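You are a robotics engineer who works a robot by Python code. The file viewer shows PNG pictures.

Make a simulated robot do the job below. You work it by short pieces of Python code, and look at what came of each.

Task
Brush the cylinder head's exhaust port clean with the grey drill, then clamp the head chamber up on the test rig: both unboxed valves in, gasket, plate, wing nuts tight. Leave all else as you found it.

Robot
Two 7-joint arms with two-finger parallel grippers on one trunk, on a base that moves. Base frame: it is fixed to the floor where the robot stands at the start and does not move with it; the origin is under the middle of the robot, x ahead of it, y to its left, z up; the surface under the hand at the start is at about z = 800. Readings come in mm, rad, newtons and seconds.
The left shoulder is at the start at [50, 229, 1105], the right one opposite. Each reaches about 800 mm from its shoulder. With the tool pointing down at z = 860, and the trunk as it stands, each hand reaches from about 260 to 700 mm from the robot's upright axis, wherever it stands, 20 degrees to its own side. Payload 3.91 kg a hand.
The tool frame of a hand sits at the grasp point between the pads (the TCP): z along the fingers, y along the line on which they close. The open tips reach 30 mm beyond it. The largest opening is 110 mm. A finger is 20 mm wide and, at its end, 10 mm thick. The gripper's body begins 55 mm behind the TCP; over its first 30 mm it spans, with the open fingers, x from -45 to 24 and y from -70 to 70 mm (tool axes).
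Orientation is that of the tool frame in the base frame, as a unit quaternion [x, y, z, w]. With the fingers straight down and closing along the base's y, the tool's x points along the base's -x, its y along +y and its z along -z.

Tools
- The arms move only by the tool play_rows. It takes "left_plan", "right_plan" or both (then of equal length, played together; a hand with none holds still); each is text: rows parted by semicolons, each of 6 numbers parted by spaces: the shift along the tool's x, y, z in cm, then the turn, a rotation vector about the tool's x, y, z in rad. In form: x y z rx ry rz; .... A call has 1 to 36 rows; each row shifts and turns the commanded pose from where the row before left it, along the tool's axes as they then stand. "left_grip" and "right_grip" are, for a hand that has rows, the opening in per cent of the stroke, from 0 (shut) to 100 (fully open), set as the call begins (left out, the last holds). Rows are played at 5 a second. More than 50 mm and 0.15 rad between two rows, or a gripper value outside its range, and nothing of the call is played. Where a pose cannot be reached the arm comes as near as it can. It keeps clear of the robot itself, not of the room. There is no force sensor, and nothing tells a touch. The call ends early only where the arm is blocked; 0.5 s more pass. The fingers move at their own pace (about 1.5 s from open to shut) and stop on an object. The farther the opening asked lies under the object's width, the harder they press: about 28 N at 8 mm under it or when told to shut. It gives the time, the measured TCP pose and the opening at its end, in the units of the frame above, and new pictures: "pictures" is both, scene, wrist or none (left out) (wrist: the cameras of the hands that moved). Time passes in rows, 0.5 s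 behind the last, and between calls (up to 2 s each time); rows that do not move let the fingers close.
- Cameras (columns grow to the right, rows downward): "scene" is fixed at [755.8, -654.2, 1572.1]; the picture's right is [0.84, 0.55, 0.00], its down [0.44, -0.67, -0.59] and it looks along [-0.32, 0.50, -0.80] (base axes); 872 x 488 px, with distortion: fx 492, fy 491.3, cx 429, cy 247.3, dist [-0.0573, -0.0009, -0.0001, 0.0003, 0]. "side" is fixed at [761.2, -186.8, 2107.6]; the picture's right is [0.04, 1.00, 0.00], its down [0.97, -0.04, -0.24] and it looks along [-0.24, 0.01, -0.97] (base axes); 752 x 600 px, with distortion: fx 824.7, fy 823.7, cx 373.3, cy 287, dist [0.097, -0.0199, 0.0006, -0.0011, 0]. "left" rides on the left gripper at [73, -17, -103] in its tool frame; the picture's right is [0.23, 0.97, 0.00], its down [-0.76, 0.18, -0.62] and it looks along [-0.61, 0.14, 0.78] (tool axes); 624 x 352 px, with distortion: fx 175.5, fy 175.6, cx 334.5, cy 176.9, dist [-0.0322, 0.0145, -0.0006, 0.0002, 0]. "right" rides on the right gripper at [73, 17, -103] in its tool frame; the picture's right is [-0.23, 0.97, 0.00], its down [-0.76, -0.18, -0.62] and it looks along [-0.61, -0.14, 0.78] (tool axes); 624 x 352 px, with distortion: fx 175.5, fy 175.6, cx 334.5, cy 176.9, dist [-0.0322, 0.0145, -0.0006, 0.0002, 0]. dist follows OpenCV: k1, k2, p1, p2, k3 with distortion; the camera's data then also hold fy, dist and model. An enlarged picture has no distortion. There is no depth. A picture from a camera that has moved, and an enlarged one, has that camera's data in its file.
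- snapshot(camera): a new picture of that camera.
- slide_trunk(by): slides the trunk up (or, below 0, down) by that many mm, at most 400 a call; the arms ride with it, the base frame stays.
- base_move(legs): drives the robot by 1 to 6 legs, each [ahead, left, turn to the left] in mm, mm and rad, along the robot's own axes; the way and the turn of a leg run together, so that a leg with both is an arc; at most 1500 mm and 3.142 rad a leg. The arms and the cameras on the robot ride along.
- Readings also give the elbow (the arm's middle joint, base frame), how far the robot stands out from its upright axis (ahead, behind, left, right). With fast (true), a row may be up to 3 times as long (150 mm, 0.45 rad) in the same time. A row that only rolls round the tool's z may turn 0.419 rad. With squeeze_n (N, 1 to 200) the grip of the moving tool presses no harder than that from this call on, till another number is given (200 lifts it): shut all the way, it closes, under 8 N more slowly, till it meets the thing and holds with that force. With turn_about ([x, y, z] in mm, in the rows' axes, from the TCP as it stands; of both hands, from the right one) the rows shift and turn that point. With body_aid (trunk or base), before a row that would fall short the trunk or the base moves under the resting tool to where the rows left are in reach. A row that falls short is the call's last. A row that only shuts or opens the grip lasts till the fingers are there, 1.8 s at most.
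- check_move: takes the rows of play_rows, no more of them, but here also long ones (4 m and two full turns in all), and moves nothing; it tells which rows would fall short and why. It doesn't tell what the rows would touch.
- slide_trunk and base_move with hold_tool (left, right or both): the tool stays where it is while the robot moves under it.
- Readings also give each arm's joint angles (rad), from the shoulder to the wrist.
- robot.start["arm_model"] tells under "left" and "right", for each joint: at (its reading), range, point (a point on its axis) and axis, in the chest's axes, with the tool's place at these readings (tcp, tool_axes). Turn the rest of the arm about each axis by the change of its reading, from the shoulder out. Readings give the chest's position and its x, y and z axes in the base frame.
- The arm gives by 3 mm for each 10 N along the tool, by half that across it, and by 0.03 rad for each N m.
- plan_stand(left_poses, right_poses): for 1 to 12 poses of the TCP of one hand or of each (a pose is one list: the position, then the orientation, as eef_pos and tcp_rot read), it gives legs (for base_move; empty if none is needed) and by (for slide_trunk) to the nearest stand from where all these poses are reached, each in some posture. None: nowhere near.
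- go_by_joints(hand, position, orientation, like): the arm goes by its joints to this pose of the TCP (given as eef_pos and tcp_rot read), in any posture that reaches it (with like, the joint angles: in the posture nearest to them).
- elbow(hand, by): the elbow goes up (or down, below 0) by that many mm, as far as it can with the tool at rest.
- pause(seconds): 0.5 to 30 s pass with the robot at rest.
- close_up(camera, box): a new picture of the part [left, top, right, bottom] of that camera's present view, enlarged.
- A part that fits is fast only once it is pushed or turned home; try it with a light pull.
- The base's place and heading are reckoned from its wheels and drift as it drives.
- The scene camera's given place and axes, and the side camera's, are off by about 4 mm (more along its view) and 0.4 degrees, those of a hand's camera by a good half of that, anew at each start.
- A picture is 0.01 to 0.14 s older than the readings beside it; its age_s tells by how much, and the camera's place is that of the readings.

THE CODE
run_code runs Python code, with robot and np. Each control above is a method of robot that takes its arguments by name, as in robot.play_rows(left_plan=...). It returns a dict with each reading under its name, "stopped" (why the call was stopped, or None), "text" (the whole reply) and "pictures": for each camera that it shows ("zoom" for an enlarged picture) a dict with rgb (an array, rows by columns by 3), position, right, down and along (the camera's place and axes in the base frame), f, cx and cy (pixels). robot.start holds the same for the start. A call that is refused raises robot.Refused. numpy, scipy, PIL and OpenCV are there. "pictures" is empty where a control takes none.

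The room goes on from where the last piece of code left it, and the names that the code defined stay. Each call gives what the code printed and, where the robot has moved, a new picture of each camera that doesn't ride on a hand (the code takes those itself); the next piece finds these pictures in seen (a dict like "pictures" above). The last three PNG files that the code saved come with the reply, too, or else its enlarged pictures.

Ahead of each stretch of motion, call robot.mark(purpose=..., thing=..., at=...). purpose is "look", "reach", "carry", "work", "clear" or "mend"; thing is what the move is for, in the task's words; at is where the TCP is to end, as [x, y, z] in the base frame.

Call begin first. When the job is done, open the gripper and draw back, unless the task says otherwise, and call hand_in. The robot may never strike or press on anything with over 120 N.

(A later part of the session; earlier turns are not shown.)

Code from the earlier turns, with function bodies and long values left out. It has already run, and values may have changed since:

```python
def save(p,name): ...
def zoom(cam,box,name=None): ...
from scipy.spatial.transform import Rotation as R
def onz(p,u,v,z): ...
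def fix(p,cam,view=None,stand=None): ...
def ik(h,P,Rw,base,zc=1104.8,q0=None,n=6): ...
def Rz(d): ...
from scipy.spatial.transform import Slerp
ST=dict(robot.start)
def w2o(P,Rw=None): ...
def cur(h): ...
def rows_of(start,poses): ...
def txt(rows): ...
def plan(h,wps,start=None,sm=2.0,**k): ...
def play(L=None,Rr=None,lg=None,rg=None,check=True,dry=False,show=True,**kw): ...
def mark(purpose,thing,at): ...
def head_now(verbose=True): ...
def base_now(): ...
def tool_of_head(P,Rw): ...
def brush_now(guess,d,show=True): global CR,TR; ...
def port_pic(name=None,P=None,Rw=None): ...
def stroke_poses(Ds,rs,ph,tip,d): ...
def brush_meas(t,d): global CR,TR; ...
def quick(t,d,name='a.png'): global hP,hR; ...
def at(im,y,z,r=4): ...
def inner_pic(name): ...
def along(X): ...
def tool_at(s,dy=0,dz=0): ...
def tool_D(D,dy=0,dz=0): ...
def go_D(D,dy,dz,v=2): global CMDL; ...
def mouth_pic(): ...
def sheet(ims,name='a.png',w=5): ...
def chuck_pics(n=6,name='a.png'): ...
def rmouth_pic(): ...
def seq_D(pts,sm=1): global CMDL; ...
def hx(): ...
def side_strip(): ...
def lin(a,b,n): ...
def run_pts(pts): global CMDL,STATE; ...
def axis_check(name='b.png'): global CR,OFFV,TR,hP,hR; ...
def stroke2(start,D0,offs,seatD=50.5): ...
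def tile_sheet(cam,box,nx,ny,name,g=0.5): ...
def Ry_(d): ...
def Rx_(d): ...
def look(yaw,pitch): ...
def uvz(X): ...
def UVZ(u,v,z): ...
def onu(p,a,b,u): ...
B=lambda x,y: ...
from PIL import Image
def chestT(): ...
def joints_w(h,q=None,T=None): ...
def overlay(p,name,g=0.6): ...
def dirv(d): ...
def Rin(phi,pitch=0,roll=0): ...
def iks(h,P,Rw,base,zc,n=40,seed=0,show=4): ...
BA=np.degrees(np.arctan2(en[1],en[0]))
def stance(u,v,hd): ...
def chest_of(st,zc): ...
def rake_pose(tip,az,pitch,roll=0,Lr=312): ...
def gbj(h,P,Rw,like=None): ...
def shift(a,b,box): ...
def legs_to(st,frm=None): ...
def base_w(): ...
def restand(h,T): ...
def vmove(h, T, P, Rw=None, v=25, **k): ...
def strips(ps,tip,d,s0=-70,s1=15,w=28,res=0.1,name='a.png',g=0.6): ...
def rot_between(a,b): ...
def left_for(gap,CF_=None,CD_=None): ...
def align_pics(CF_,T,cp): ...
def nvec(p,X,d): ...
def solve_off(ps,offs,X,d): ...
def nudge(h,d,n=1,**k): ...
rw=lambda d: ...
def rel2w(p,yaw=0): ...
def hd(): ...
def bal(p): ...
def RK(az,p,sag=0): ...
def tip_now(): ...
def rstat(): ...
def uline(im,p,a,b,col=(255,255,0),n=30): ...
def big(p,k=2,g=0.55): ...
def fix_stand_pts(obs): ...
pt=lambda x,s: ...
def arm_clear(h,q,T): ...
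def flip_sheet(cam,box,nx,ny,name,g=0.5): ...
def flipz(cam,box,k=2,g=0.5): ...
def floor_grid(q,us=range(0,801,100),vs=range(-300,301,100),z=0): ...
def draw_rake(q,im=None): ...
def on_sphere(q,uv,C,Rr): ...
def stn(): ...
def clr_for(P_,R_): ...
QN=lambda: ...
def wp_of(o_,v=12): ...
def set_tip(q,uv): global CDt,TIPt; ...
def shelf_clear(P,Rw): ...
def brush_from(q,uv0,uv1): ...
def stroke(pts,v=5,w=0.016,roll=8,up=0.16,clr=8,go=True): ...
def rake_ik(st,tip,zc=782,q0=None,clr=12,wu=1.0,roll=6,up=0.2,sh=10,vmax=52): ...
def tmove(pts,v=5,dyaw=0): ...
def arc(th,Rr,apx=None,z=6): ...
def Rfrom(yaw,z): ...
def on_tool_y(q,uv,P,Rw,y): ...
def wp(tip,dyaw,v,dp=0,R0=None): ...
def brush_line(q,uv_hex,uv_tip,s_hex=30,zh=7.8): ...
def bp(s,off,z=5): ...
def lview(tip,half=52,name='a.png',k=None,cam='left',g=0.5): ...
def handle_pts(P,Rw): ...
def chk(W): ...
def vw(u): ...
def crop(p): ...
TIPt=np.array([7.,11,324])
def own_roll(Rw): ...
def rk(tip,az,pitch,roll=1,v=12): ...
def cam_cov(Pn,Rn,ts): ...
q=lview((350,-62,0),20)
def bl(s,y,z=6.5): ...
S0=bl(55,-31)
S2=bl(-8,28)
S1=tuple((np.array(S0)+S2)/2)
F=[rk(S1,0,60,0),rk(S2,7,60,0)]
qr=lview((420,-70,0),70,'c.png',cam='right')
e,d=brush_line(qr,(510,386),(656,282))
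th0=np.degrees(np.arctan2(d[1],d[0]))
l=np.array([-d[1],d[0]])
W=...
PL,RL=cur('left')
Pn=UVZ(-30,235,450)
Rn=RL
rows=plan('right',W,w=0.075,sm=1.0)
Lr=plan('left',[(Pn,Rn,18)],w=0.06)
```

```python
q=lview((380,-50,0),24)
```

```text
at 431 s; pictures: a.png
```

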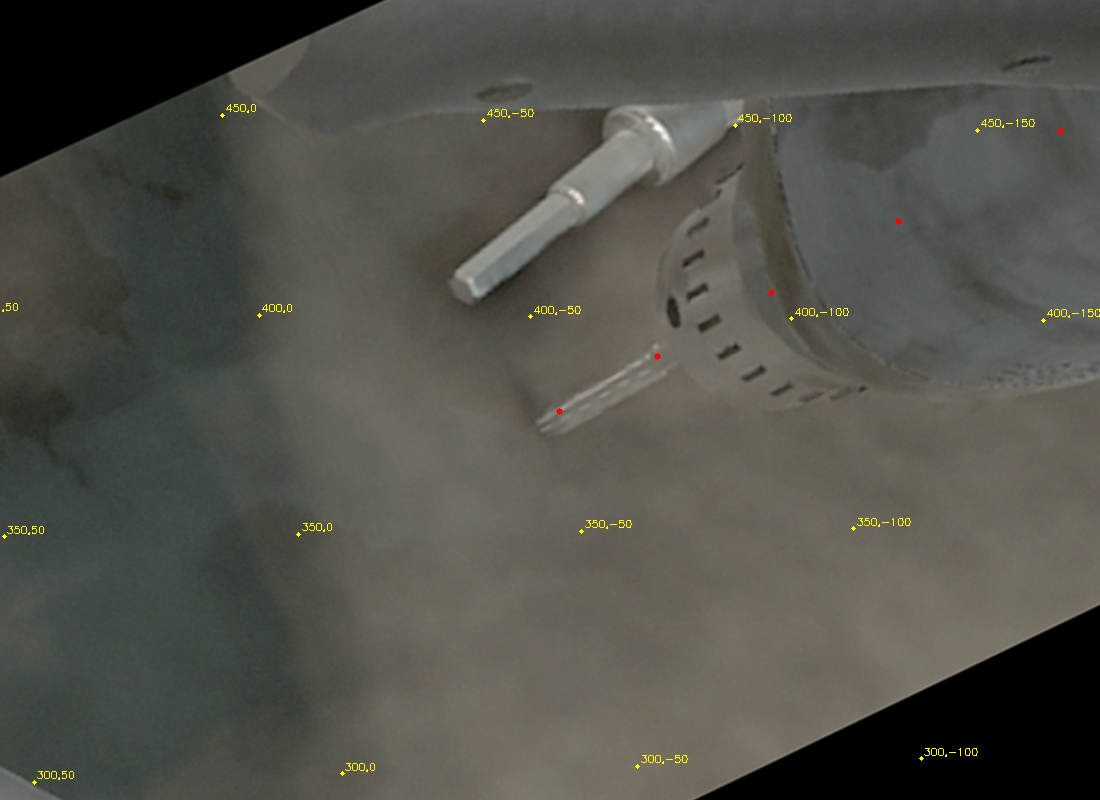

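```python
set_tip(q,(548,424))
W=[rk((398,-46,28),3,62,-1,v=12),rk((*bl(63,22)[:2],28),-3,65,-2,v=14),rk(bl(63,21,8),-4,66,-2,v=8)]
W+=[rk(arc(th,274,z=8),az,p,-3,v=v) for th,az,p,v in[(th0+1,-5,66.5,5),(th0-3,-7,67,7),(-62,-13,68,11),(-74,-21,68,15),(-86,-29,68,19),(-97,-35,68,22),(-108,-40,68,24)]]
rows=plan('right',W,w=0.075,sm=1.0);print(len(rows))
mark('mend','fallen brush, rake it out',W[-1][0])
r=play(Lr,rows);rstat()
qr=lview((140,-100,0),110,'c.png',cam='right')
```

```text
tip [368.88 -46.17   6.42] in tool [  1.15  11.76 323.78]
32
t 437.5 stopped: None
  left [422.16 103.8  450.3 ] yaw -13.5 z [ 23.05 -40.21 -88.61] w 100.2 q [ 1.25  0.56 -1.78  1.81  1.24 -0.8   0.78]
  right [ 463.78 -208.06  307.8 ] yaw 40.0 z [ 23.63 -33.05 -91.38] w 62.3 q [-0.13  0.29 -0.3   1.77 -0.18 -1.59  0.01]
tip [ 170.8 -141.     7.2] az -40.1 pitch 68.1 roll -4.1 TCP [ 82. -59. 308.] S [-190. -165.  802.] E [-161. -245.  503.] W [ 23.  -8. 481.] clear [128. 137. 149. 193. 148.]
at 438 s; pictures: scene, side, c.png
```

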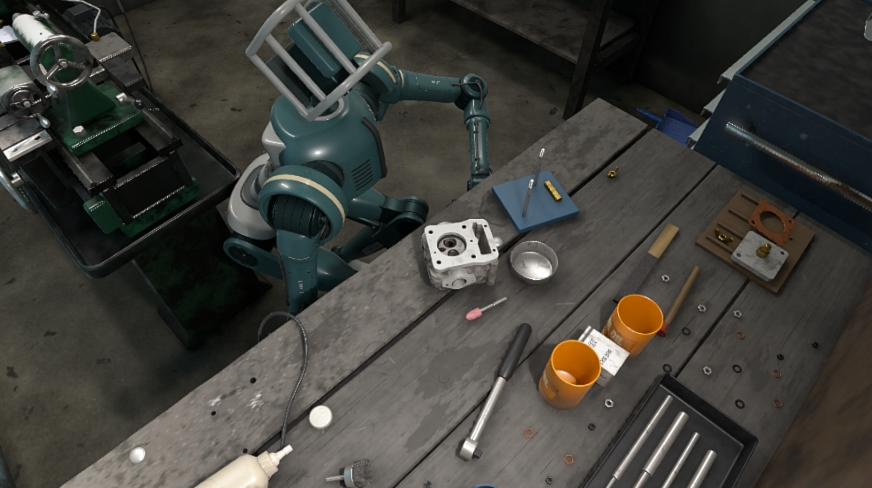

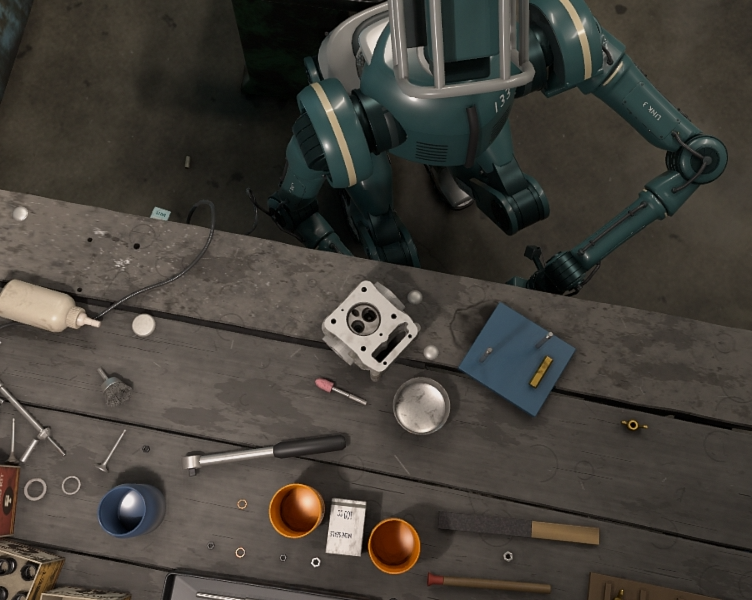

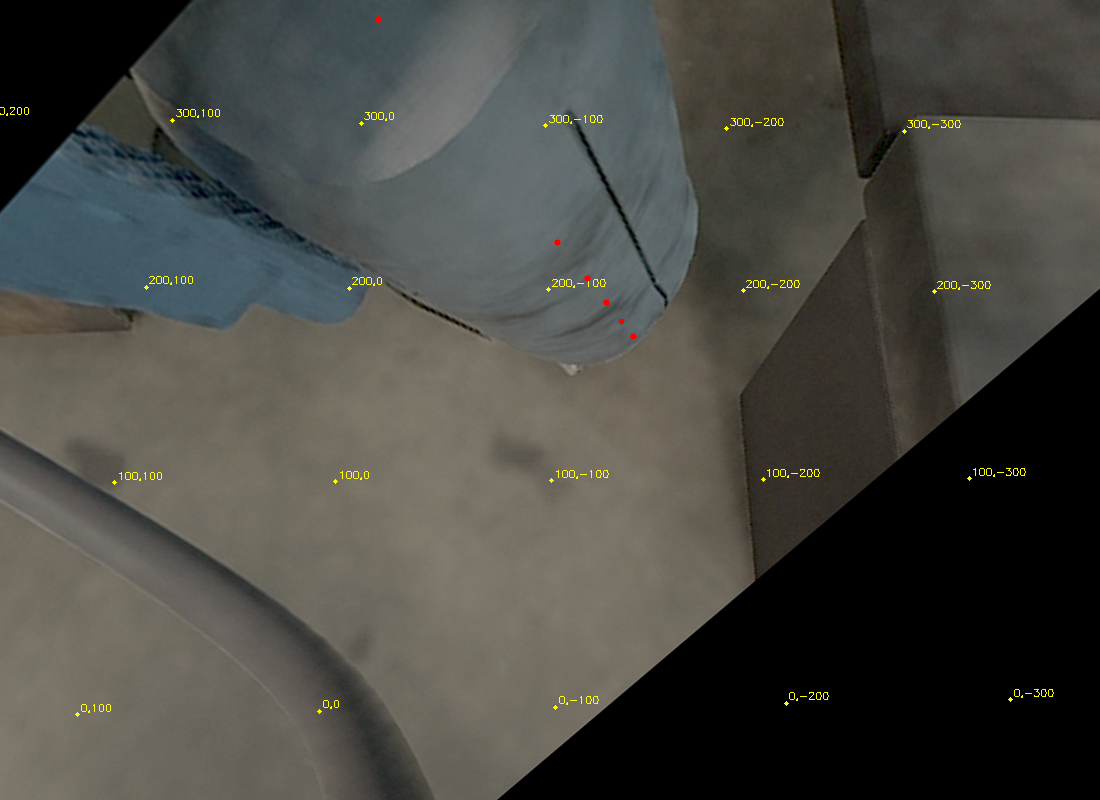

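```python
qr=lview((140,-80,0),80,'c.png',cam='right')
q=lview((170,-70,0),60)
```

```text
at 438 s; pictures: c.png, a.png
```

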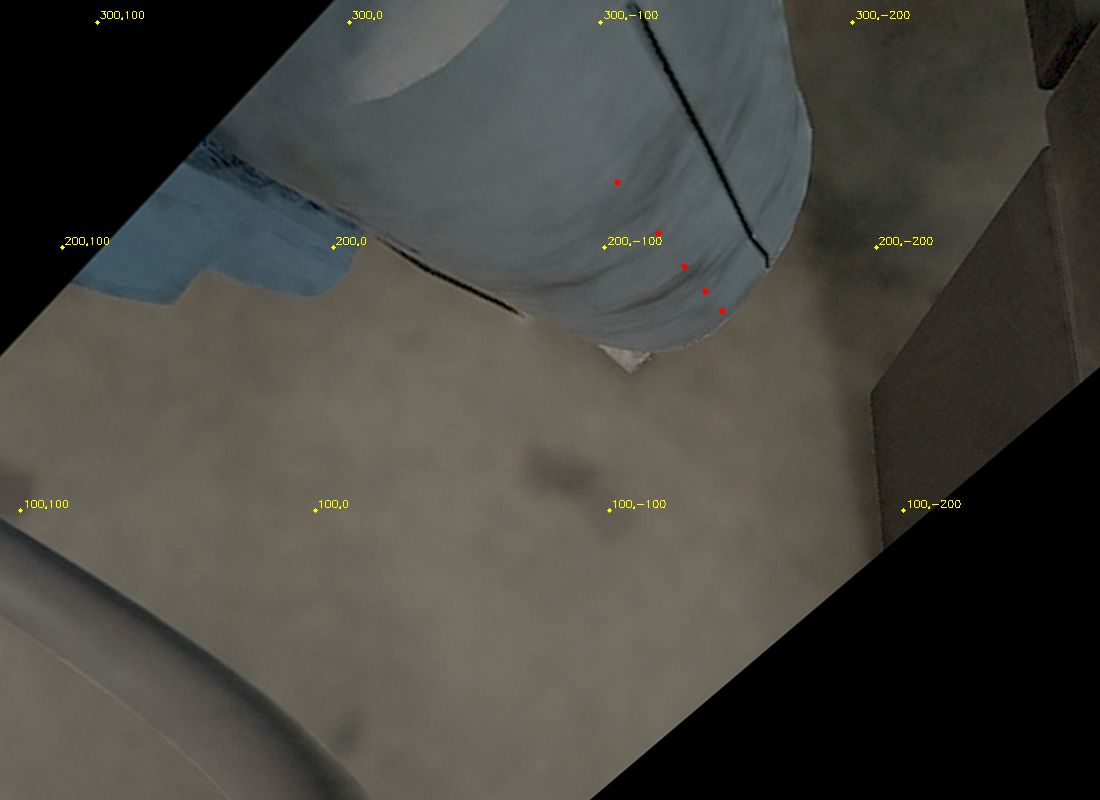

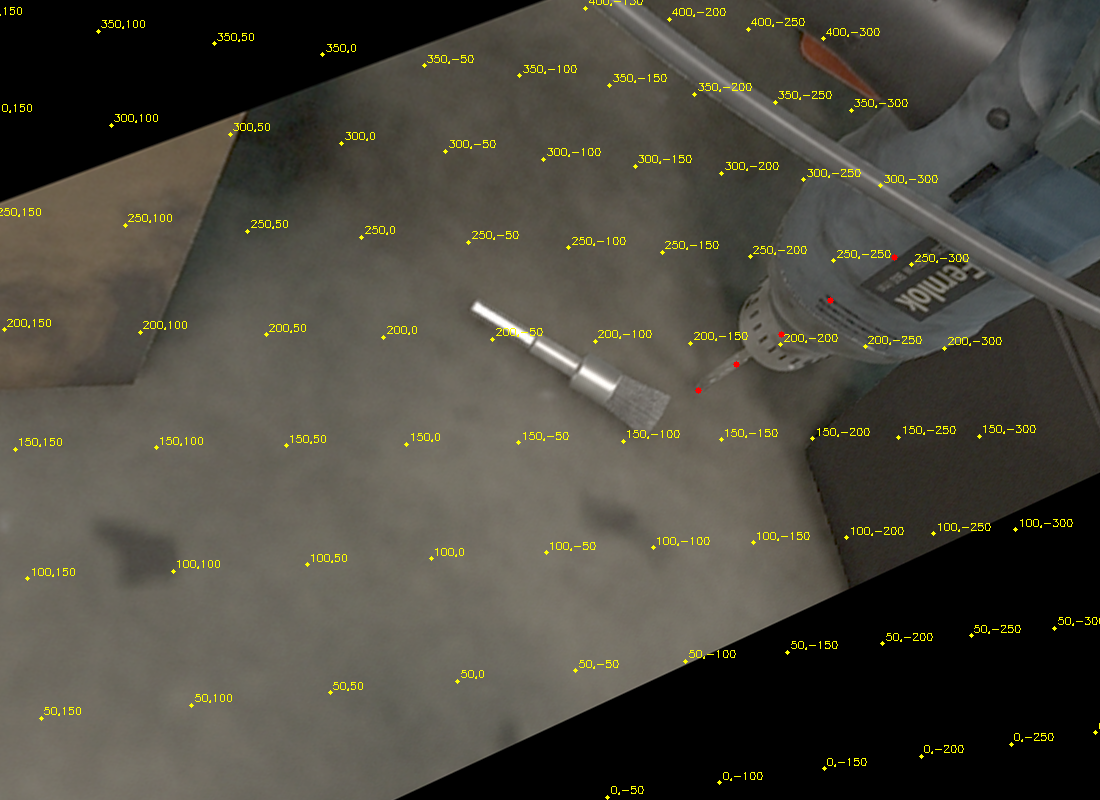

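```python
e,d=brush_line(q,(534,342),(660,410));print(uvz(onz(q,475,305,7)));APX=e-210*d;th0=np.degrees(np.arctan2(d[1],d[0]));l=np.array([-d[1],d[0]])
set_tip(q,(699,390))
W=[rk(bl(85,24,9),-42,70,-4,v=10),rk(bl(56,21,8),-44,72,-4,v=10)]
W+=[rk(arc(th,266,z=8),az,p,-5,v=v) for th,az,p,v in[(th0+1,-45,73,5),(th0-4,-46,74,8),(-138,-48,75,12),(-149,-50,76,14),(-160,-52,77,14)]];chk(W)
for w_ in W[-2:]:print(uvz(w_[0]-190*w_[1][:,2]))
for st in[(-260,-20,-10),(-290,0,-20),(-240,-40,0),(-300,-20,-15),(-300,30,-25)]:
    s=stance(*st);T=chest_of(s,785)
    for tilt in(10,20):
        Rg=look(BA-15,tilt);Pg=UVZ(68,110,3)-Rg[:,2]*30
        qq,e_,el=ik('left',Pg,Rg,s,785,np.array(ST['left_joint angles']));print(st,tilt,qq,round(e_,1),uvz(el).round(),arm_clear('left',qq,T)[:3].round())
```

```text
hex/neck [194.  -65.    7.8] tip [ 159.4 -116.1   10. ] L 61.8 th -124.1 end [210.8 -40.1] apex [328. 134.]
[212.39 -41.83   7.  ]
tip [ 170.92 -141.25    7.33] in tool [  1.25  11.45 323.8 ]
TCP [104. -46. 313.] handle [202.  90. 328.] [235. 131. 327.] shelf 79 q [ 0.02  0.42 -0.44  1.71  0.02 -1.63  0.13] 0.0 [128. 122. 119.]
TCP [128. -25. 316.] handle [231. 107. 331.] [266. 147. 330.] shelf 102 q [ 0.16  0.46 -0.53  1.61  0.14 -1.63  0.2 ] 0.0 [128. 111.  96.]
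TCP [120. -18. 318.] handle [223. 113. 333.] [257. 154. 331.] shelf 109 q [ 0.16  0.45 -0.54  1.62  0.15 -1.65  0.22] 0.0 [128. 111.  96.]
TCP [106.  -8. 319.] handle [212. 122. 335.] [247. 162. 333.] shelf 121 q [ 0.18  0.45 -0.59  1.64  0.18 -1.67  0.28] 0.0 [128. 110.  94.]
TCP [ 78.  22. 321.] handle [189. 147. 336.] [225. 186. 335.] shelf 151 q [ 0.26  0.46 -0.76  1.65  0.26 -1.7   0.46] 0.0 [128. 104.  82.]
TCP [ 54.  60. 322.] handle [169. 182. 338.] [206. 219. 337.] shelf 190 q [ 0.38  0.42 -0.94  1.61  0.35 -1.71  0.64] 0.0 [128.  97.  68.]
TCP [ 37. 104. 324.] handle [157. 221. 340.] [196. 257. 339.] shelf 234 q [ 0.71  0.41 -1.37  1.51  0.66 -1.59  0.95] 0.0 [128.  77.  14.]
[ 20.93 101.79 504.8 ]
[  8.04 143.68 507.02]
(-260, -20, -10) 10 [ 0.28  0.12 -1.14  0.41  0.43 -0.36  0.65] 0.0 [-77. 198. 489.] [109. 104. 102.]
(-260, -20, -10) 20 [ 0.18  0.14 -1.06  0.47 -0.25 -0.25  1.23] 0.0 [-101.  210.  483.] [109. 111. 115.]
(-290, 0, -20) 10 [ 0.26  0.19 -1.09  0.45  0.43 -0.37  0.77] 0.0 [-69. 206. 489.] [103.  97.  95.]
(-290, 0, -20) 20 [ 0.16  0.19 -0.97  0.5  -0.27 -0.27  1.32] 0.0 [-95. 217. 483.] [103. 104. 109.]
(-240, -40, 0) 10 [ 0.33 -0.03 -1.14  0.19  0.58 -0.29  0.32] 0.0 [-81. 162. 496.] [128. 119. 112.]
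(-240, -40, 0) 20 [ 0.24  0.06 -1.13  0.36 -0.16 -0.18  1.04] 0.0 [-109.  190.  485.] [128. 127. 128.]
(-300, -20, -15) 10 [ 0.38  0.05 -1.39  0.14  1.05 -0.24  0.35] 0.6 [-79. 154. 498.] [130. 117. 110.]
(-300, -20, -15) 20 [ 0.24  0.13 -1.02  0.34 -0.14 -0.17  1.16] 0.0 [-105.  188.  487.] [130. 127. 127.]
(-300, 30, -25) 10 [ 0.26  0.18 -1.09  0.44  0.41 -0.38  0.88] 0.0 [-62. 214. 490.] [96. 90. 88.]
(-300, 30, -25) 20 [ 0.16  0.17 -0.95  0.49 -0.3  -0.3   1.41] 0.0 [-88. 224. 483.] [ 96.  97. 102.]
at 438 s; pictures: none, as the robot has not moved
```

```python
W=[rk(bl(85,24,9),-42,70,-4,v=10),rk(bl(56,21,8),-44,72,-4,v=10)]
W+=[rk(arc(th,266,z=8),az,p,-5,v=v) for th,az,p,v in[(th0+1,-44,73,5),(th0-4,-44,74,8),(-138,-44,75,13),(-146,-44,76,17),(-154,-44,77,19)]]
PL,RL=cur('left');Lr=plan('left',[(UVZ(-60,285,450),RL,14)])
mark('mend','fallen brush, rake it out',W[-1][0])
r=play(Lr,plan('right',W,w=0.06,sm=1.0)+[np.zeros(6)]*5);rstat()
q=lview((100,50,0),60)
```

```text
t 443.9 stopped: None
  left [401.96 158.42 449.1 ] yaw -13.5 z [ 23.05 -40.21 -88.61] w 100.2 q [ 1.27  0.72 -1.81  1.87  1.32 -0.76  0.63]
  right [453.89 -72.69 321.6 ] yaw 38.3 z [ 13.69 -23.16 -96.31] w 62.2 q [ 0.38  0.4  -0.96  1.62  0.33 -1.7   0.57]
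tip [92.2 13.1  6.7] az -44.8 pitch 76.5 roll -7.4 TCP [ 42.  70. 322.] S [-191. -165.  803.] E [ -34. -189.  535.] W [  6. 108. 504.] clear [129.  98.  71.  97. 104.]
at 444 s; pictures: scene, side, a.png
```

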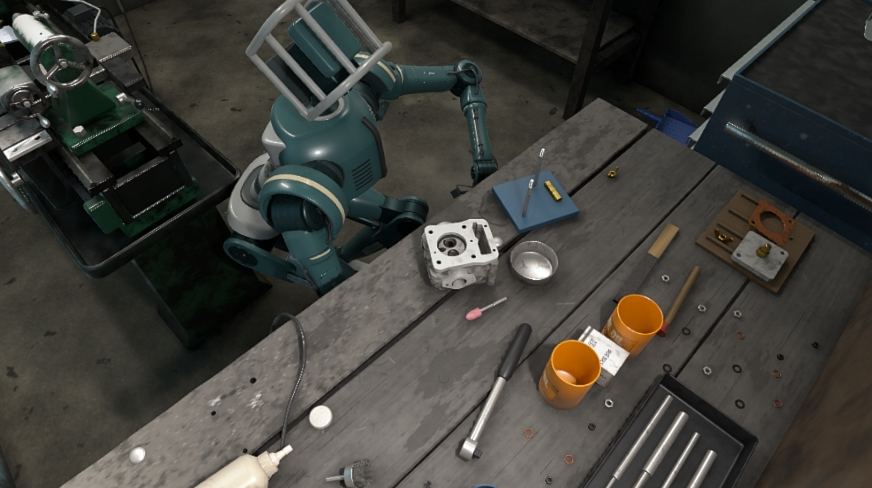

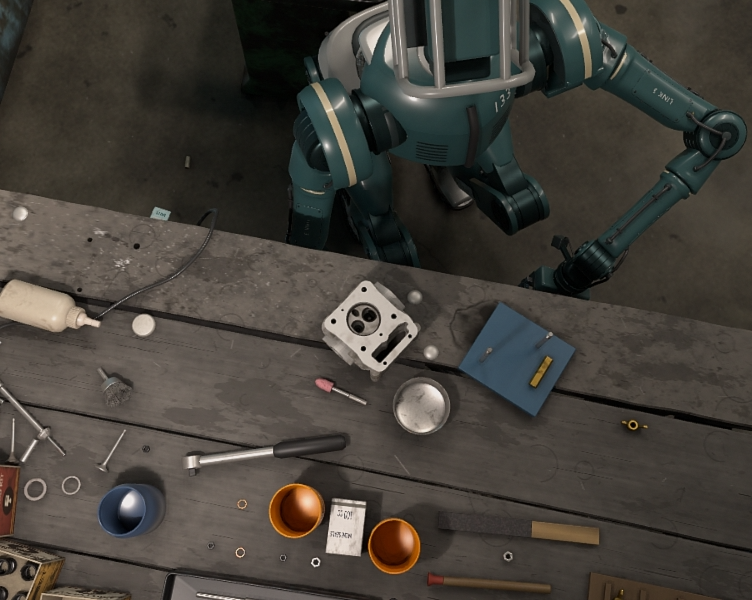

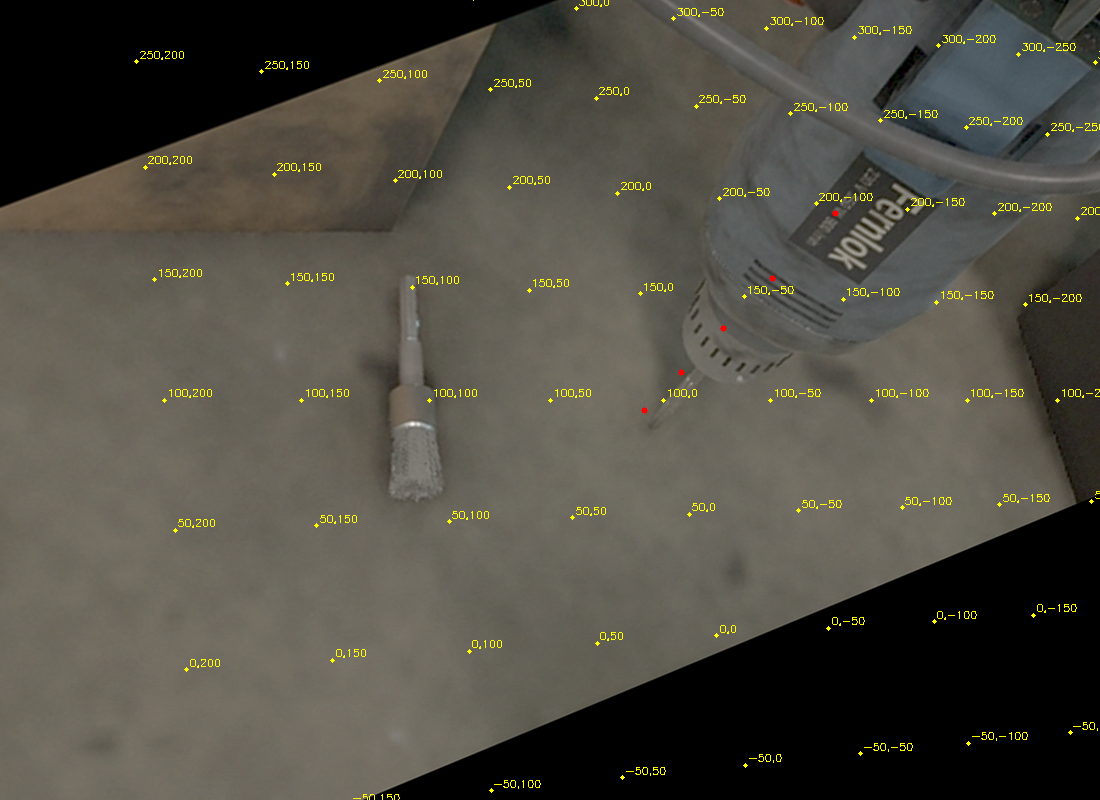

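```python
e,d=brush_line(q,(410,338),(415,486));BE,BD=e.copy(),d.copy()
set_tip(q,(654,424))
pl=fix(robot.snapshot(camera='left')['pictures']['left'],'left');save(big(pl,2,0.5),'b.png')
pr6=fix(robot.snapshot(camera='right')['pictures']['right'],'right');b6=big(pr6,2,0.5);Image.fromarray(floor_grid(b6,range(-300,301,100),range(-500,201,100))).save('c.png')
save(big(zoom('side',[150,100,450,340]),1,0.5),'a.png')
```

```text
hex/neck [122.6 106.8   7.8] tip [ 60.1 114.4  10. ] L 62.9 th 173.0 end [152.4 103.2] apex [361.  78.]
tip [86.2  10.16  6.38] in tool [  7.34  14.26 323.6 ]
at 445 s; pictures: b.png, c.png, a.png
```

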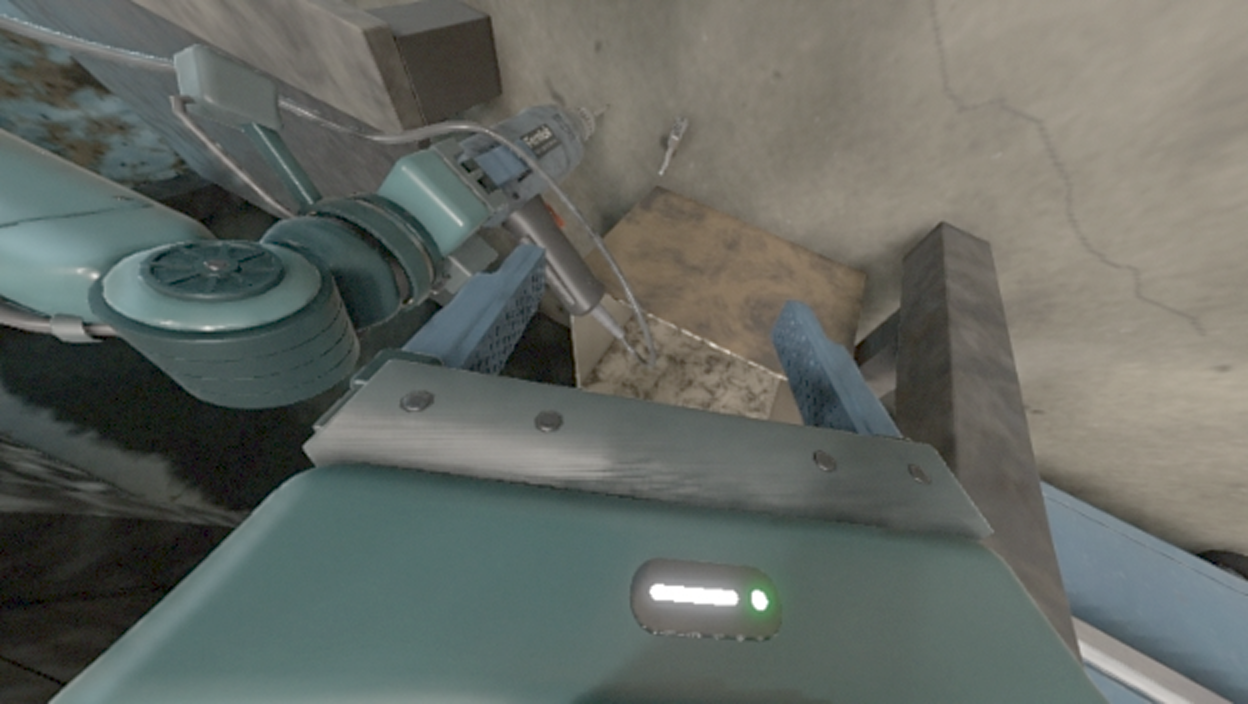

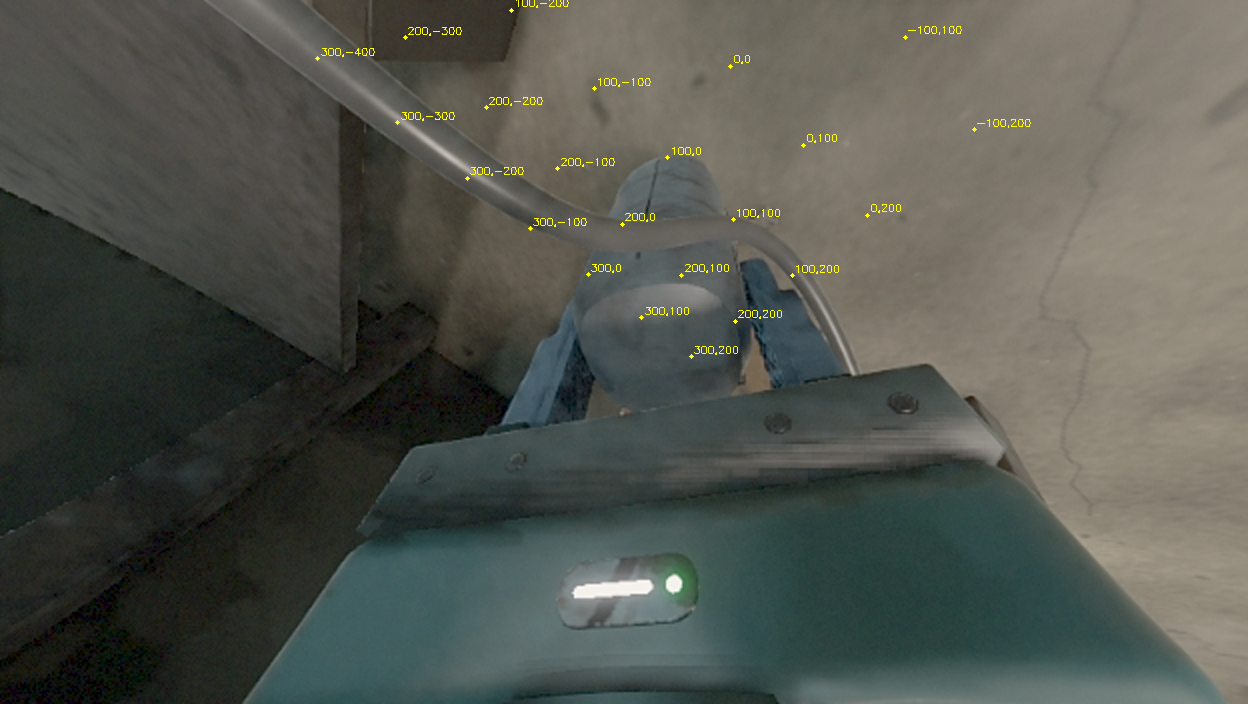

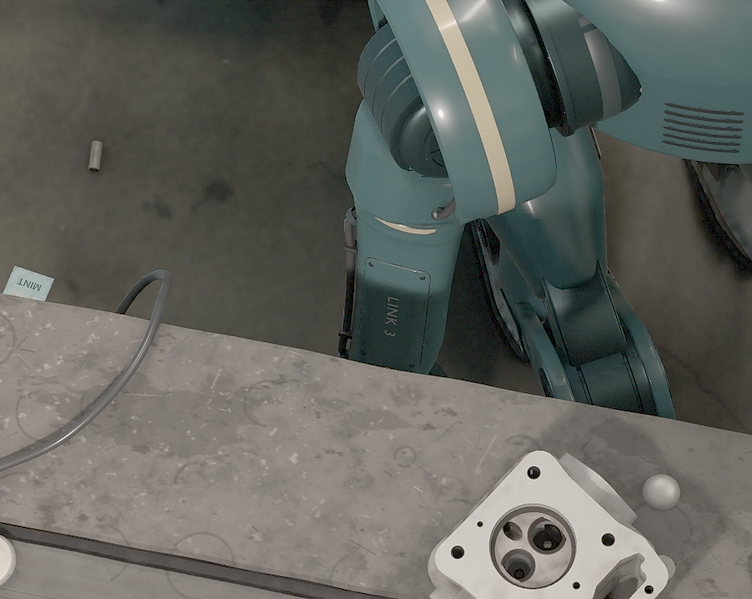

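```python
sd=fix(robot.snapshot(camera='side')['pictures']['side'],'side');sc=fix(robot.snapshot(camera='scene')['pictures']['scene'],'scene')
b=base_w()
def relb(X): return (Rz(-np.degrees(b[2]))@(np.array(X)-[b[0],b[1],0])).round()
for z in(200,300,400,500): print(z,'right knee',relb(onz(sd,405,262,z)),'left knee',relb(onz(sd,535,218,z)),'scene left knee',relb(onz(sc,418,212,z)))
print(ST['stands out'])
save(big(zoom('scene',[200,60,520,340]),2,0.5),'a.png')
```

```text
200 right knee [ 154. -102.  200.] left knee [174. 232. 200.] scene left knee [155. 332. 200.]
300 right knee [ 178. -116.  300.] left knee [198. 200. 300.] scene left knee [176. 248. 300.]
400 right knee [ 202. -131.  400.] left knee [221. 168. 400.] scene left knee [198. 165. 400.]
500 right knee [ 227. -145.  500.] left knee [244. 136. 500.] scene left knee [220.  81. 500.]
[453.0, 295.0, 485.0, 406.0]
at 445 s; pictures: a.png
```

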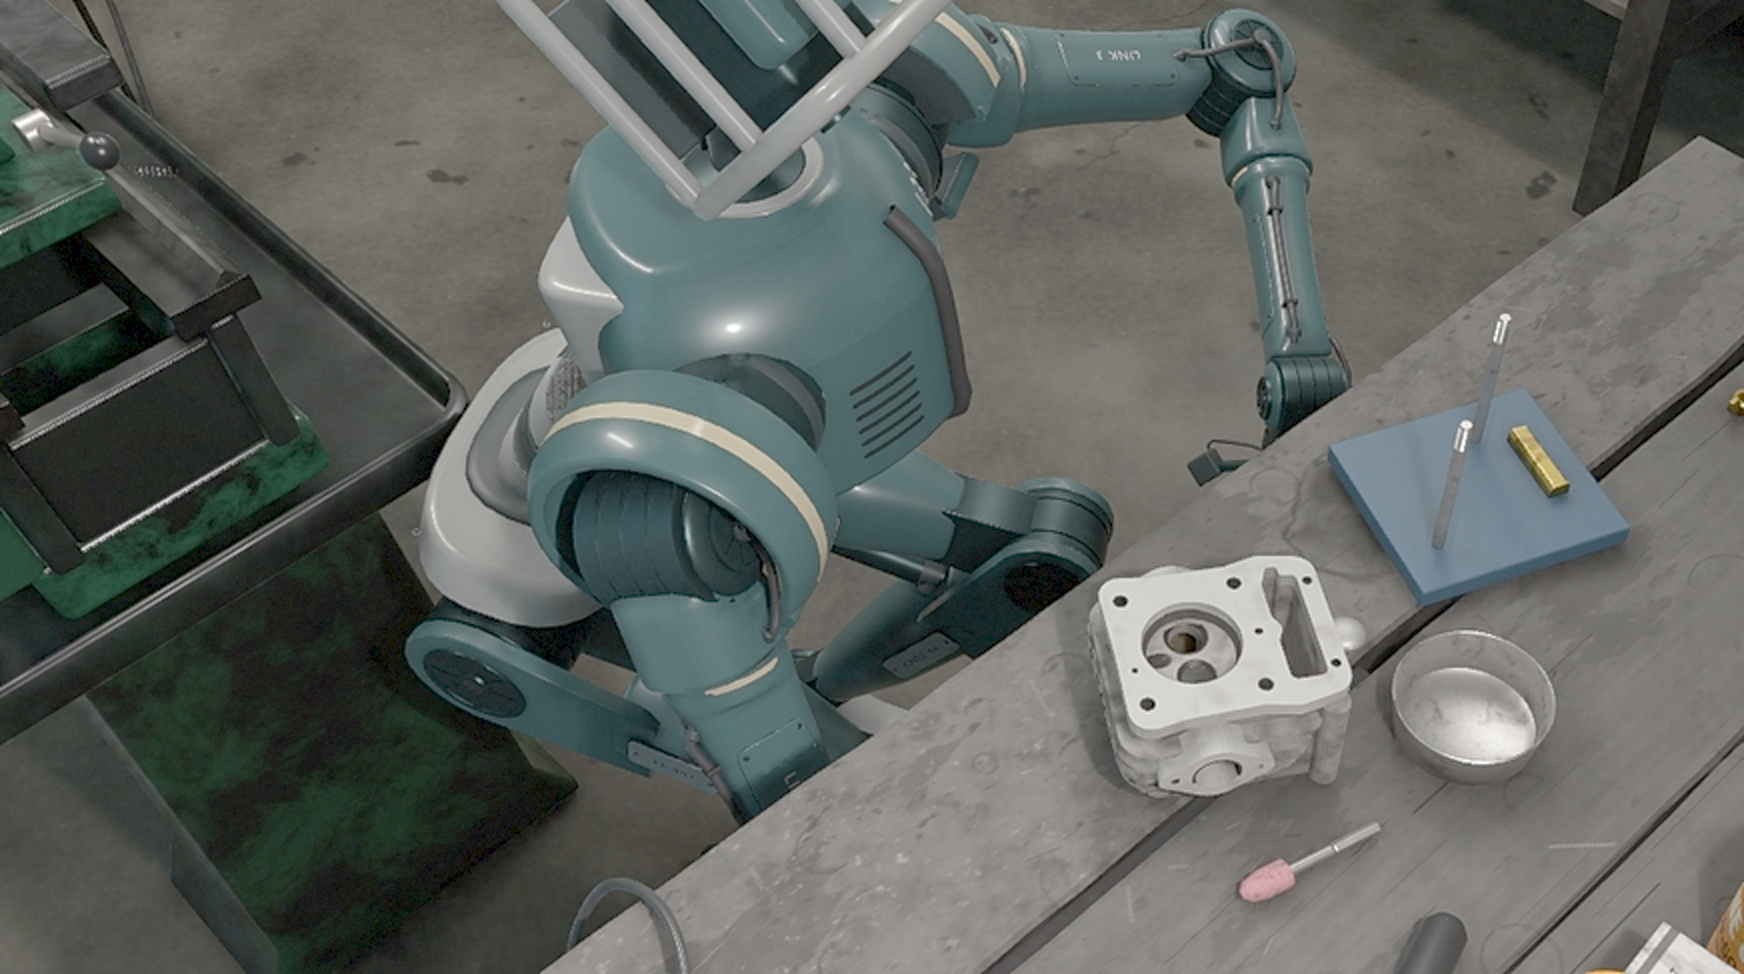

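```python
def rk_tcp(tcp,az,pitch,roll,v=20):
    w_=rk((0,0,0),az,pitch,roll);return (UVZ(*tcp),w_[1],v)
W=[rk_tcp((60,30,400),-35,68,-3,20),rk_tcp((110,-110,420),-18,48,3,28),rk_tcp((140,-240,410),-5,30,9,28)];chk(W)
print([uvz(w_[0]+w_[1]@TIPt).round() for w_ in W])
thb=np.degrees(np.arctan2(-BD[1],-BD[0]));print(thb)
RG=look(BA+thb,15);PL0=UVZ(35,250,270)
print(ik('left',*w2o(PL0,RG),base_now()[0],base_now()[1],np.array(ST['left_joint angles'])))
s=stance(-297,14,-28);T=chest_of(s,788)
Pg=UVZ(*(BE+62*BD),3.5)-RG[:,2]*30
for X in(PL0,Pg):
    qq,e_,el=ik('left',X,RG,s,788,np.array(ST['left_joint angles']));print(qq,round(e_,1),uvz(el).round(),arm_clear('left',qq,T)[:3].round())
qq,e_,el=ik('right',*W[-1][:2],s,800,np.array(ST['right_joint angles']));print(qq,round(e_,1),uvz(el).round(),arm_clear('right',qq,T)[:3].round())
Rr_=plan('right',W,w=0.07);Lr=plan('left',[(PL0,RG,22)],delay=5,w=0.06);print(len(Rr_),len(Lr))
play(Lr,Rr_,dry=True)
```

```text
TCP [ 60.  30. 400.] handle [143. 176. 415.] [171. 220. 414.] shelf 176 q [ 1.13  0.66 -1.85  1.93  0.8  -1.59  1.03] 0.0 [129.  57. -41.]
TCP [ 110. -110.  420.] handle [155.  51. 441.] [173. 100. 443.] shelf 118 q [-0.16  0.84 -0.56  2.18 -0.21 -1.62  0.18] 0.0 [129. 112.  85.]
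TCP [ 140. -240.  410.] handle [150. -75. 443.] [159. -24. 450.] shelf 138 q [-0.1   1.39 -1.1   2.05 -0.58 -1.33  0.97] 0.0 [129.  93.  -9.]
[array([157., -44., 100.]), array([ 314., -182.,  179.]), array([ 419., -269.,  247.])]
-6.9536915039618385
(array([ 0.71,  0.1 , -1.33,  1.  ,  0.69, -0.97,  0.27]), 0.0002978279065581953, array([201.2 , 263.47, 569.83]))
[-0.15  1.27 -1.1   1.99  0.06 -0.79  1.75] 0.0 [-15. 453. 680.] [ 83.  58. -14.]
[ 0.21  0.21 -0.98  0.43  0.11 -0.32  1.24] 0.0 [-57. 200. 490.] [83. 80. 79.]
[ 0.48  0.41 -1.17  1.62 -0.34 -0.72 -0.27] 0.0 [-285. -374.  546.] [298. 295. 286.]
18 17
18 rows; check: every row is in reach
at 445 s; pictures: scene, side
```

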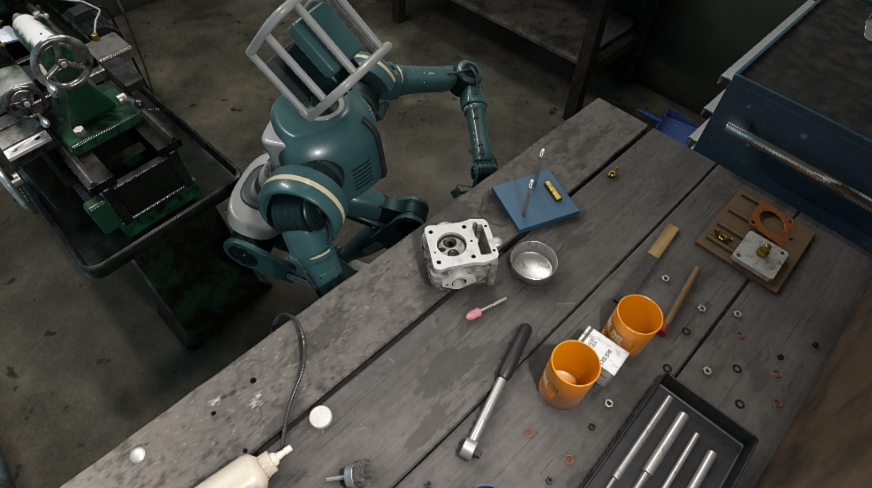

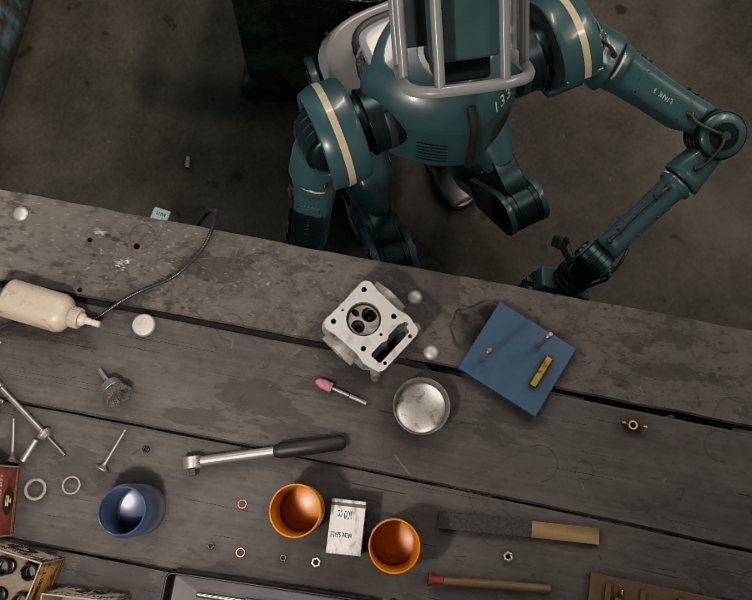

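```python
W=[rk_tcp((90,-30,338),-33,65,-3,24),rk_tcp((170,-95,345),-8,42,5,28),rk_tcp((235,-130,345),3,20,11,28)];chk(W)
print([uvz(w_[0]+w_[1]@TIPt).round() for w_ in W])
sF=stance(-297,14,-28);b=base_w()
def carry_pose(P,Rw,frm,to):
    Rr=Rz(np.degrees(to[2]-frm[2]));return Rr@(P-[frm[0],frm[1],0])+[to[0],to[1],0],Rr@Rw
PLf=Pg-RG[:,2]*125
PLs,RLs=carry_pose(PLf,RG,sF,b);print(uvz(PLf),uvz(PLs))
Rr_=plan('right',W,w=0.07);Lr=plan('left',[(PLs,RLs,26)],w=0.09);print(len(Rr_),len(Lr))
mark('mend','fallen brush, reach for it',PLs)
r=play(Lr,Rr_,lg=50);rstat()
pts_,ax_,_,_=joints_w('left');print('left elbow after the turn',uvz(carry_pose(pts_[3],np.eye(3),b,sF)[0]).round(),arm_clear('left',np.array(ST['left_joint angles']),chest_of(sF,ST['chest position'][2])).round())
```

```text
TCP [ 90. -30. 338.] handle [167. 119. 352.] [194. 165. 351.] shelf 97 q [ 0.51  0.78 -1.27  1.83  0.35 -1.59  0.64] 0.0 [129.  80.   8.]
TCP [170. -95. 345.] handle [188.  70. 369.] [199. 122. 373.] shelf 76 q [-0.06  0.78 -0.67  1.8  -0.36 -1.24  0.23] 0.0 [129. 109.  83.]
TCP [ 235. -130.  345.] handle [219.  33. 382.] [219.  85. 391.] shelf 109 q [ 0.    0.87 -0.82  1.52 -0.89 -1.01  0.75] 0.0 [129. 103.  61.]
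[array([ 202., -109.,   45.]), array([ 407., -133.,  128.]), array([ 539., -119.,  233.])]
[ 51.02 115.54 153.22] [-281.43  352.75  153.22]
21 17
21 rows; check: left hand would fall short: row 6, 7, 8, 9, 10, 11, 12, 13, 14, 15, 16, 17 (row 6: the arm would meet the robot's body; short by 14.0 mm and 0.035 rad; no clear posture reaches the last pose from here; it does with the base -100.0 mm ahead and 0.0 to the left; it does with the tool turned by [-0.506, 0.035, -0.105] rad about the base axes; with body_aid the robot looks for a place from which the rows are in reach)
tip [86.2 10.2  6.4] az -49.7 pitch 76.8 roll -7.4 TCP [ 42.  70. 322.] S [-191. -165.  803.] E [ -34. -189.  535.] W [  6. 108. 504.] clear [129.  98.  71.  97. 104.]
left elbow after the turn [149. 252. 725.] [ 83.  11. -41. -25. -18.]
at 445 s; pictures: scene, side
```

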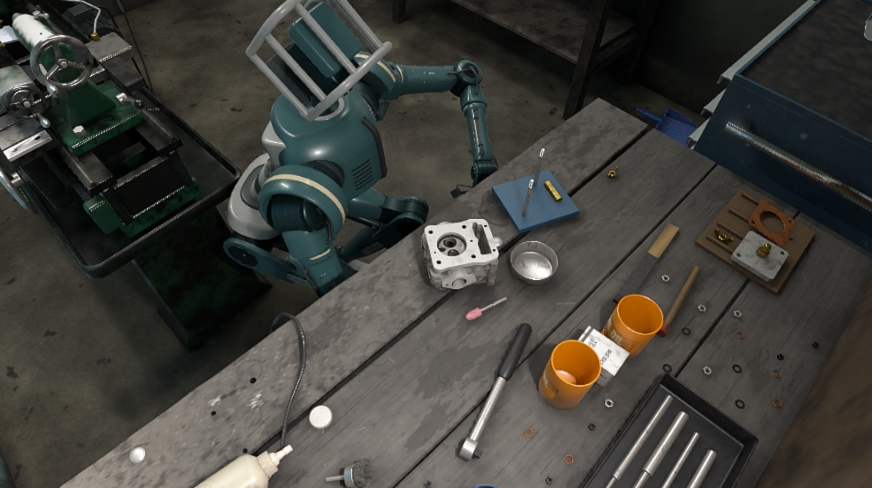

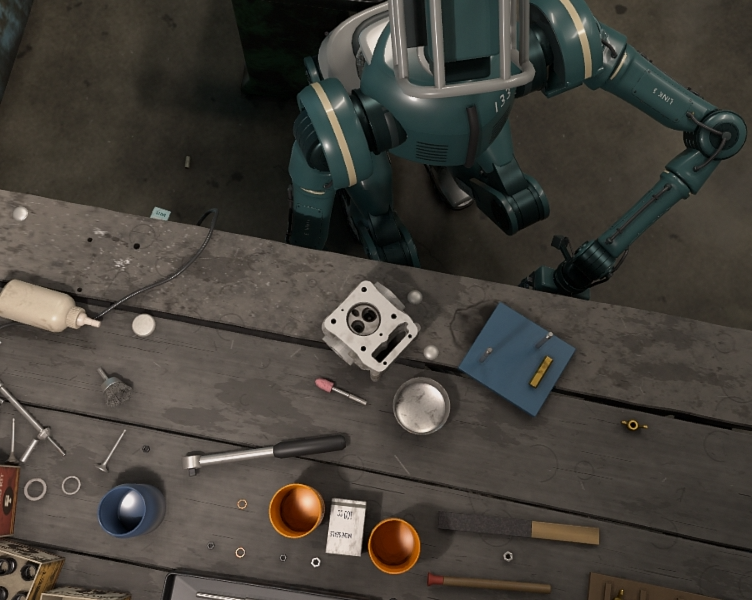

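```python
def test_pick(st,tilt=15,up=110):
    sF=stance(*st);RG=look(BA+thb,tilt);Pg=UVZ(*(BE+62*BD),3.5)-RG[:,2]*30
    P1,R1=carry_pose(Pg-RG[:,2]*up,RG,sF,b);P2,R2=carry_pose(Pg+[0,0,18],RG,sF,b)
    PL,RL=cur('left');rad=(PL-[b[0],b[1],0]);mid=(PL+P1)/2;out=mid-[b[0],b[1],0];out[2]=0;mid=mid+out/np.linalg.norm(out)*70
    Rm=Slerp([0,1],R.from_matrix([RL,R1]))(0.5).as_matrix()
    rows=plan('left',[(mid,Rm,30),(P1,R1,30),(P2,R2,25)],w=0.1,sm=1)
    t=robot.check_move(left_plan=txt(rows))['text']
    c=np.array(st[:2]);print(st,tilt,'rel',relb(P2)[:2],'stool %.0f lathe foot %.0f tray %.0f'%(np.linalg.norm(c-[45,-195]),np.linalg.norm(c-[-649,-175]),np.linalg.norm(c-[-590,-142])),len(rows),t[:170])
for st in[(-297,14,-38),(-310,20,-48),(-320,30,-55),(-290,-20,-35),(-330,40,-60)]:
    test_pick(st)
```

```text
(-297, 14, -38) 15 rel [239. 311.] stool 401 lathe foot 400 tray 332 20 left hand would fall short: row 10, 11, 12, 13, 14, 15, 16 (row 10: the arm would meet the robot's body; short by 4.0 mm and 0.017 rad; no clear posture reaches the last 
(-310, 20, -48) 15 rel [195. 353.] stool 415 lathe foot 391 tray 323 21 left hand would fall short: row 11, 12, 13, 14, 15, 16, 17 (row 11: the arm would meet the robot's body; short by 22.0 mm and 0.052 rad; no clear posture reaches the last
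(-320, 30, -55) 15 rel [164. 377.] stool 429 lathe foot 388 tray 320 22 left hand would fall short: row 11, 12, 13, 14, 15, 16, 17 (row 11: the arm would meet the robot's body; short by 15.0 mm and 0.035 rad; no clear posture reaches the last
(-290, -20, -35) 15 rel [230. 322.] stool 378 lathe foot 391 tray 324 21 left hand would fall short: row 11, 12, 13, 14, 15, 16, 17 (row 11: the arm would meet the robot's body; short by 6.0 mm and 0.017 rad; no clear posture reaches the last 
(-330, 40, -60) 15 rel [145. 394.] stool 443 lathe foot 385 tray 317 23 left hand would fall short: row 12, 13, 14, 15, 16, 17 (row 12: the arm would meet the robot's body; short by 29.0 mm and 0.087 rad; no clear posture reaches the last pos
at 445 s; pictures: scene, side
```

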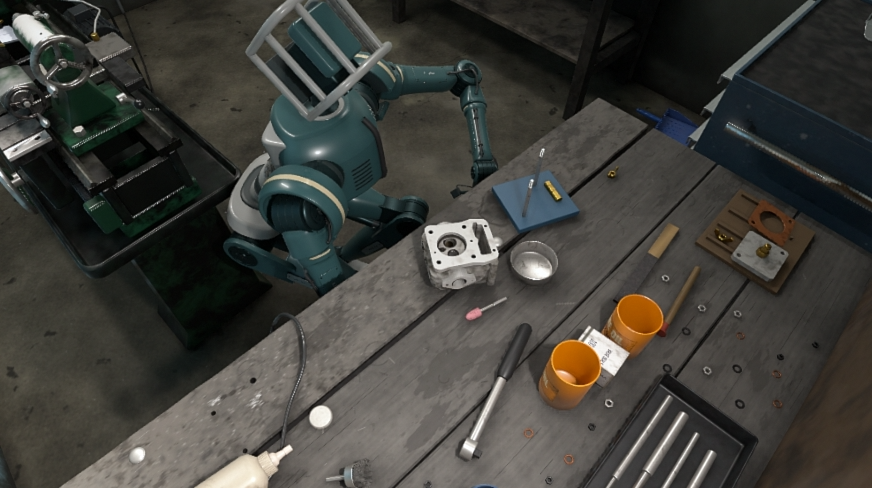

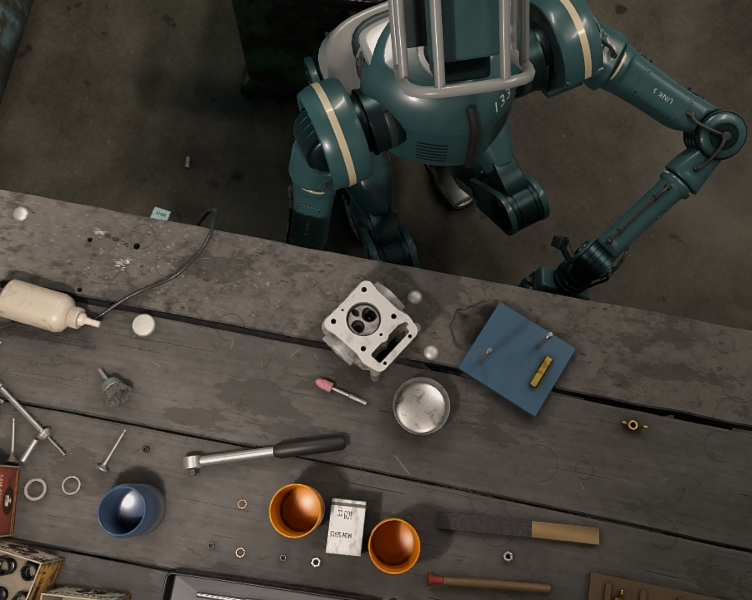

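```python
def st_for(rel,h):
    p=BE+62*BD;c=p-Rz(h)[:2,:2]@np.array(rel);return (round(c[0]),round(c[1]),h)
for rel,h,tilt in[((230,360),-40,0),((200,380),-45,0),((170,410),-55,0),((170,410),-55,8),((250,330),-35,0),((210,390),-48,5),((120,430),-65,5)]:
    test_pick(st_for(rel,h),tilt,up=90)
```

```text
(-317, -17, -40) 0 rel [230. 360.] stool 403 lathe foot 368 tray 300 21 every row is in reach
(-319, -17, -45) 0 rel [200. 380.] stool 405 lathe foot 366 tray 298 21 every row is in reach
(-343, 15, -55) 0 rel [170. 410.] stool 441 lathe foot 360 tray 293 22 every row is in reach
(-343, 15, -55) 8 rel [168. 407.] stool 441 lathe foot 360 tray 293 22 every row is in reach
(-303, -16, -35) 0 rel [250. 330.] stool 391 lathe foot 381 tray 313 20 every row is in reach
(-340, 6, -48) 5 rel [209. 389.] stool 434 lathe foot 358 tray 291 21 every row is in reach
(-350, 38, -65) 5 rel [119. 428.] stool 459 lathe foot 367 tray 300 24 every row is in reach
at 445 s; pictures: scene, side
```

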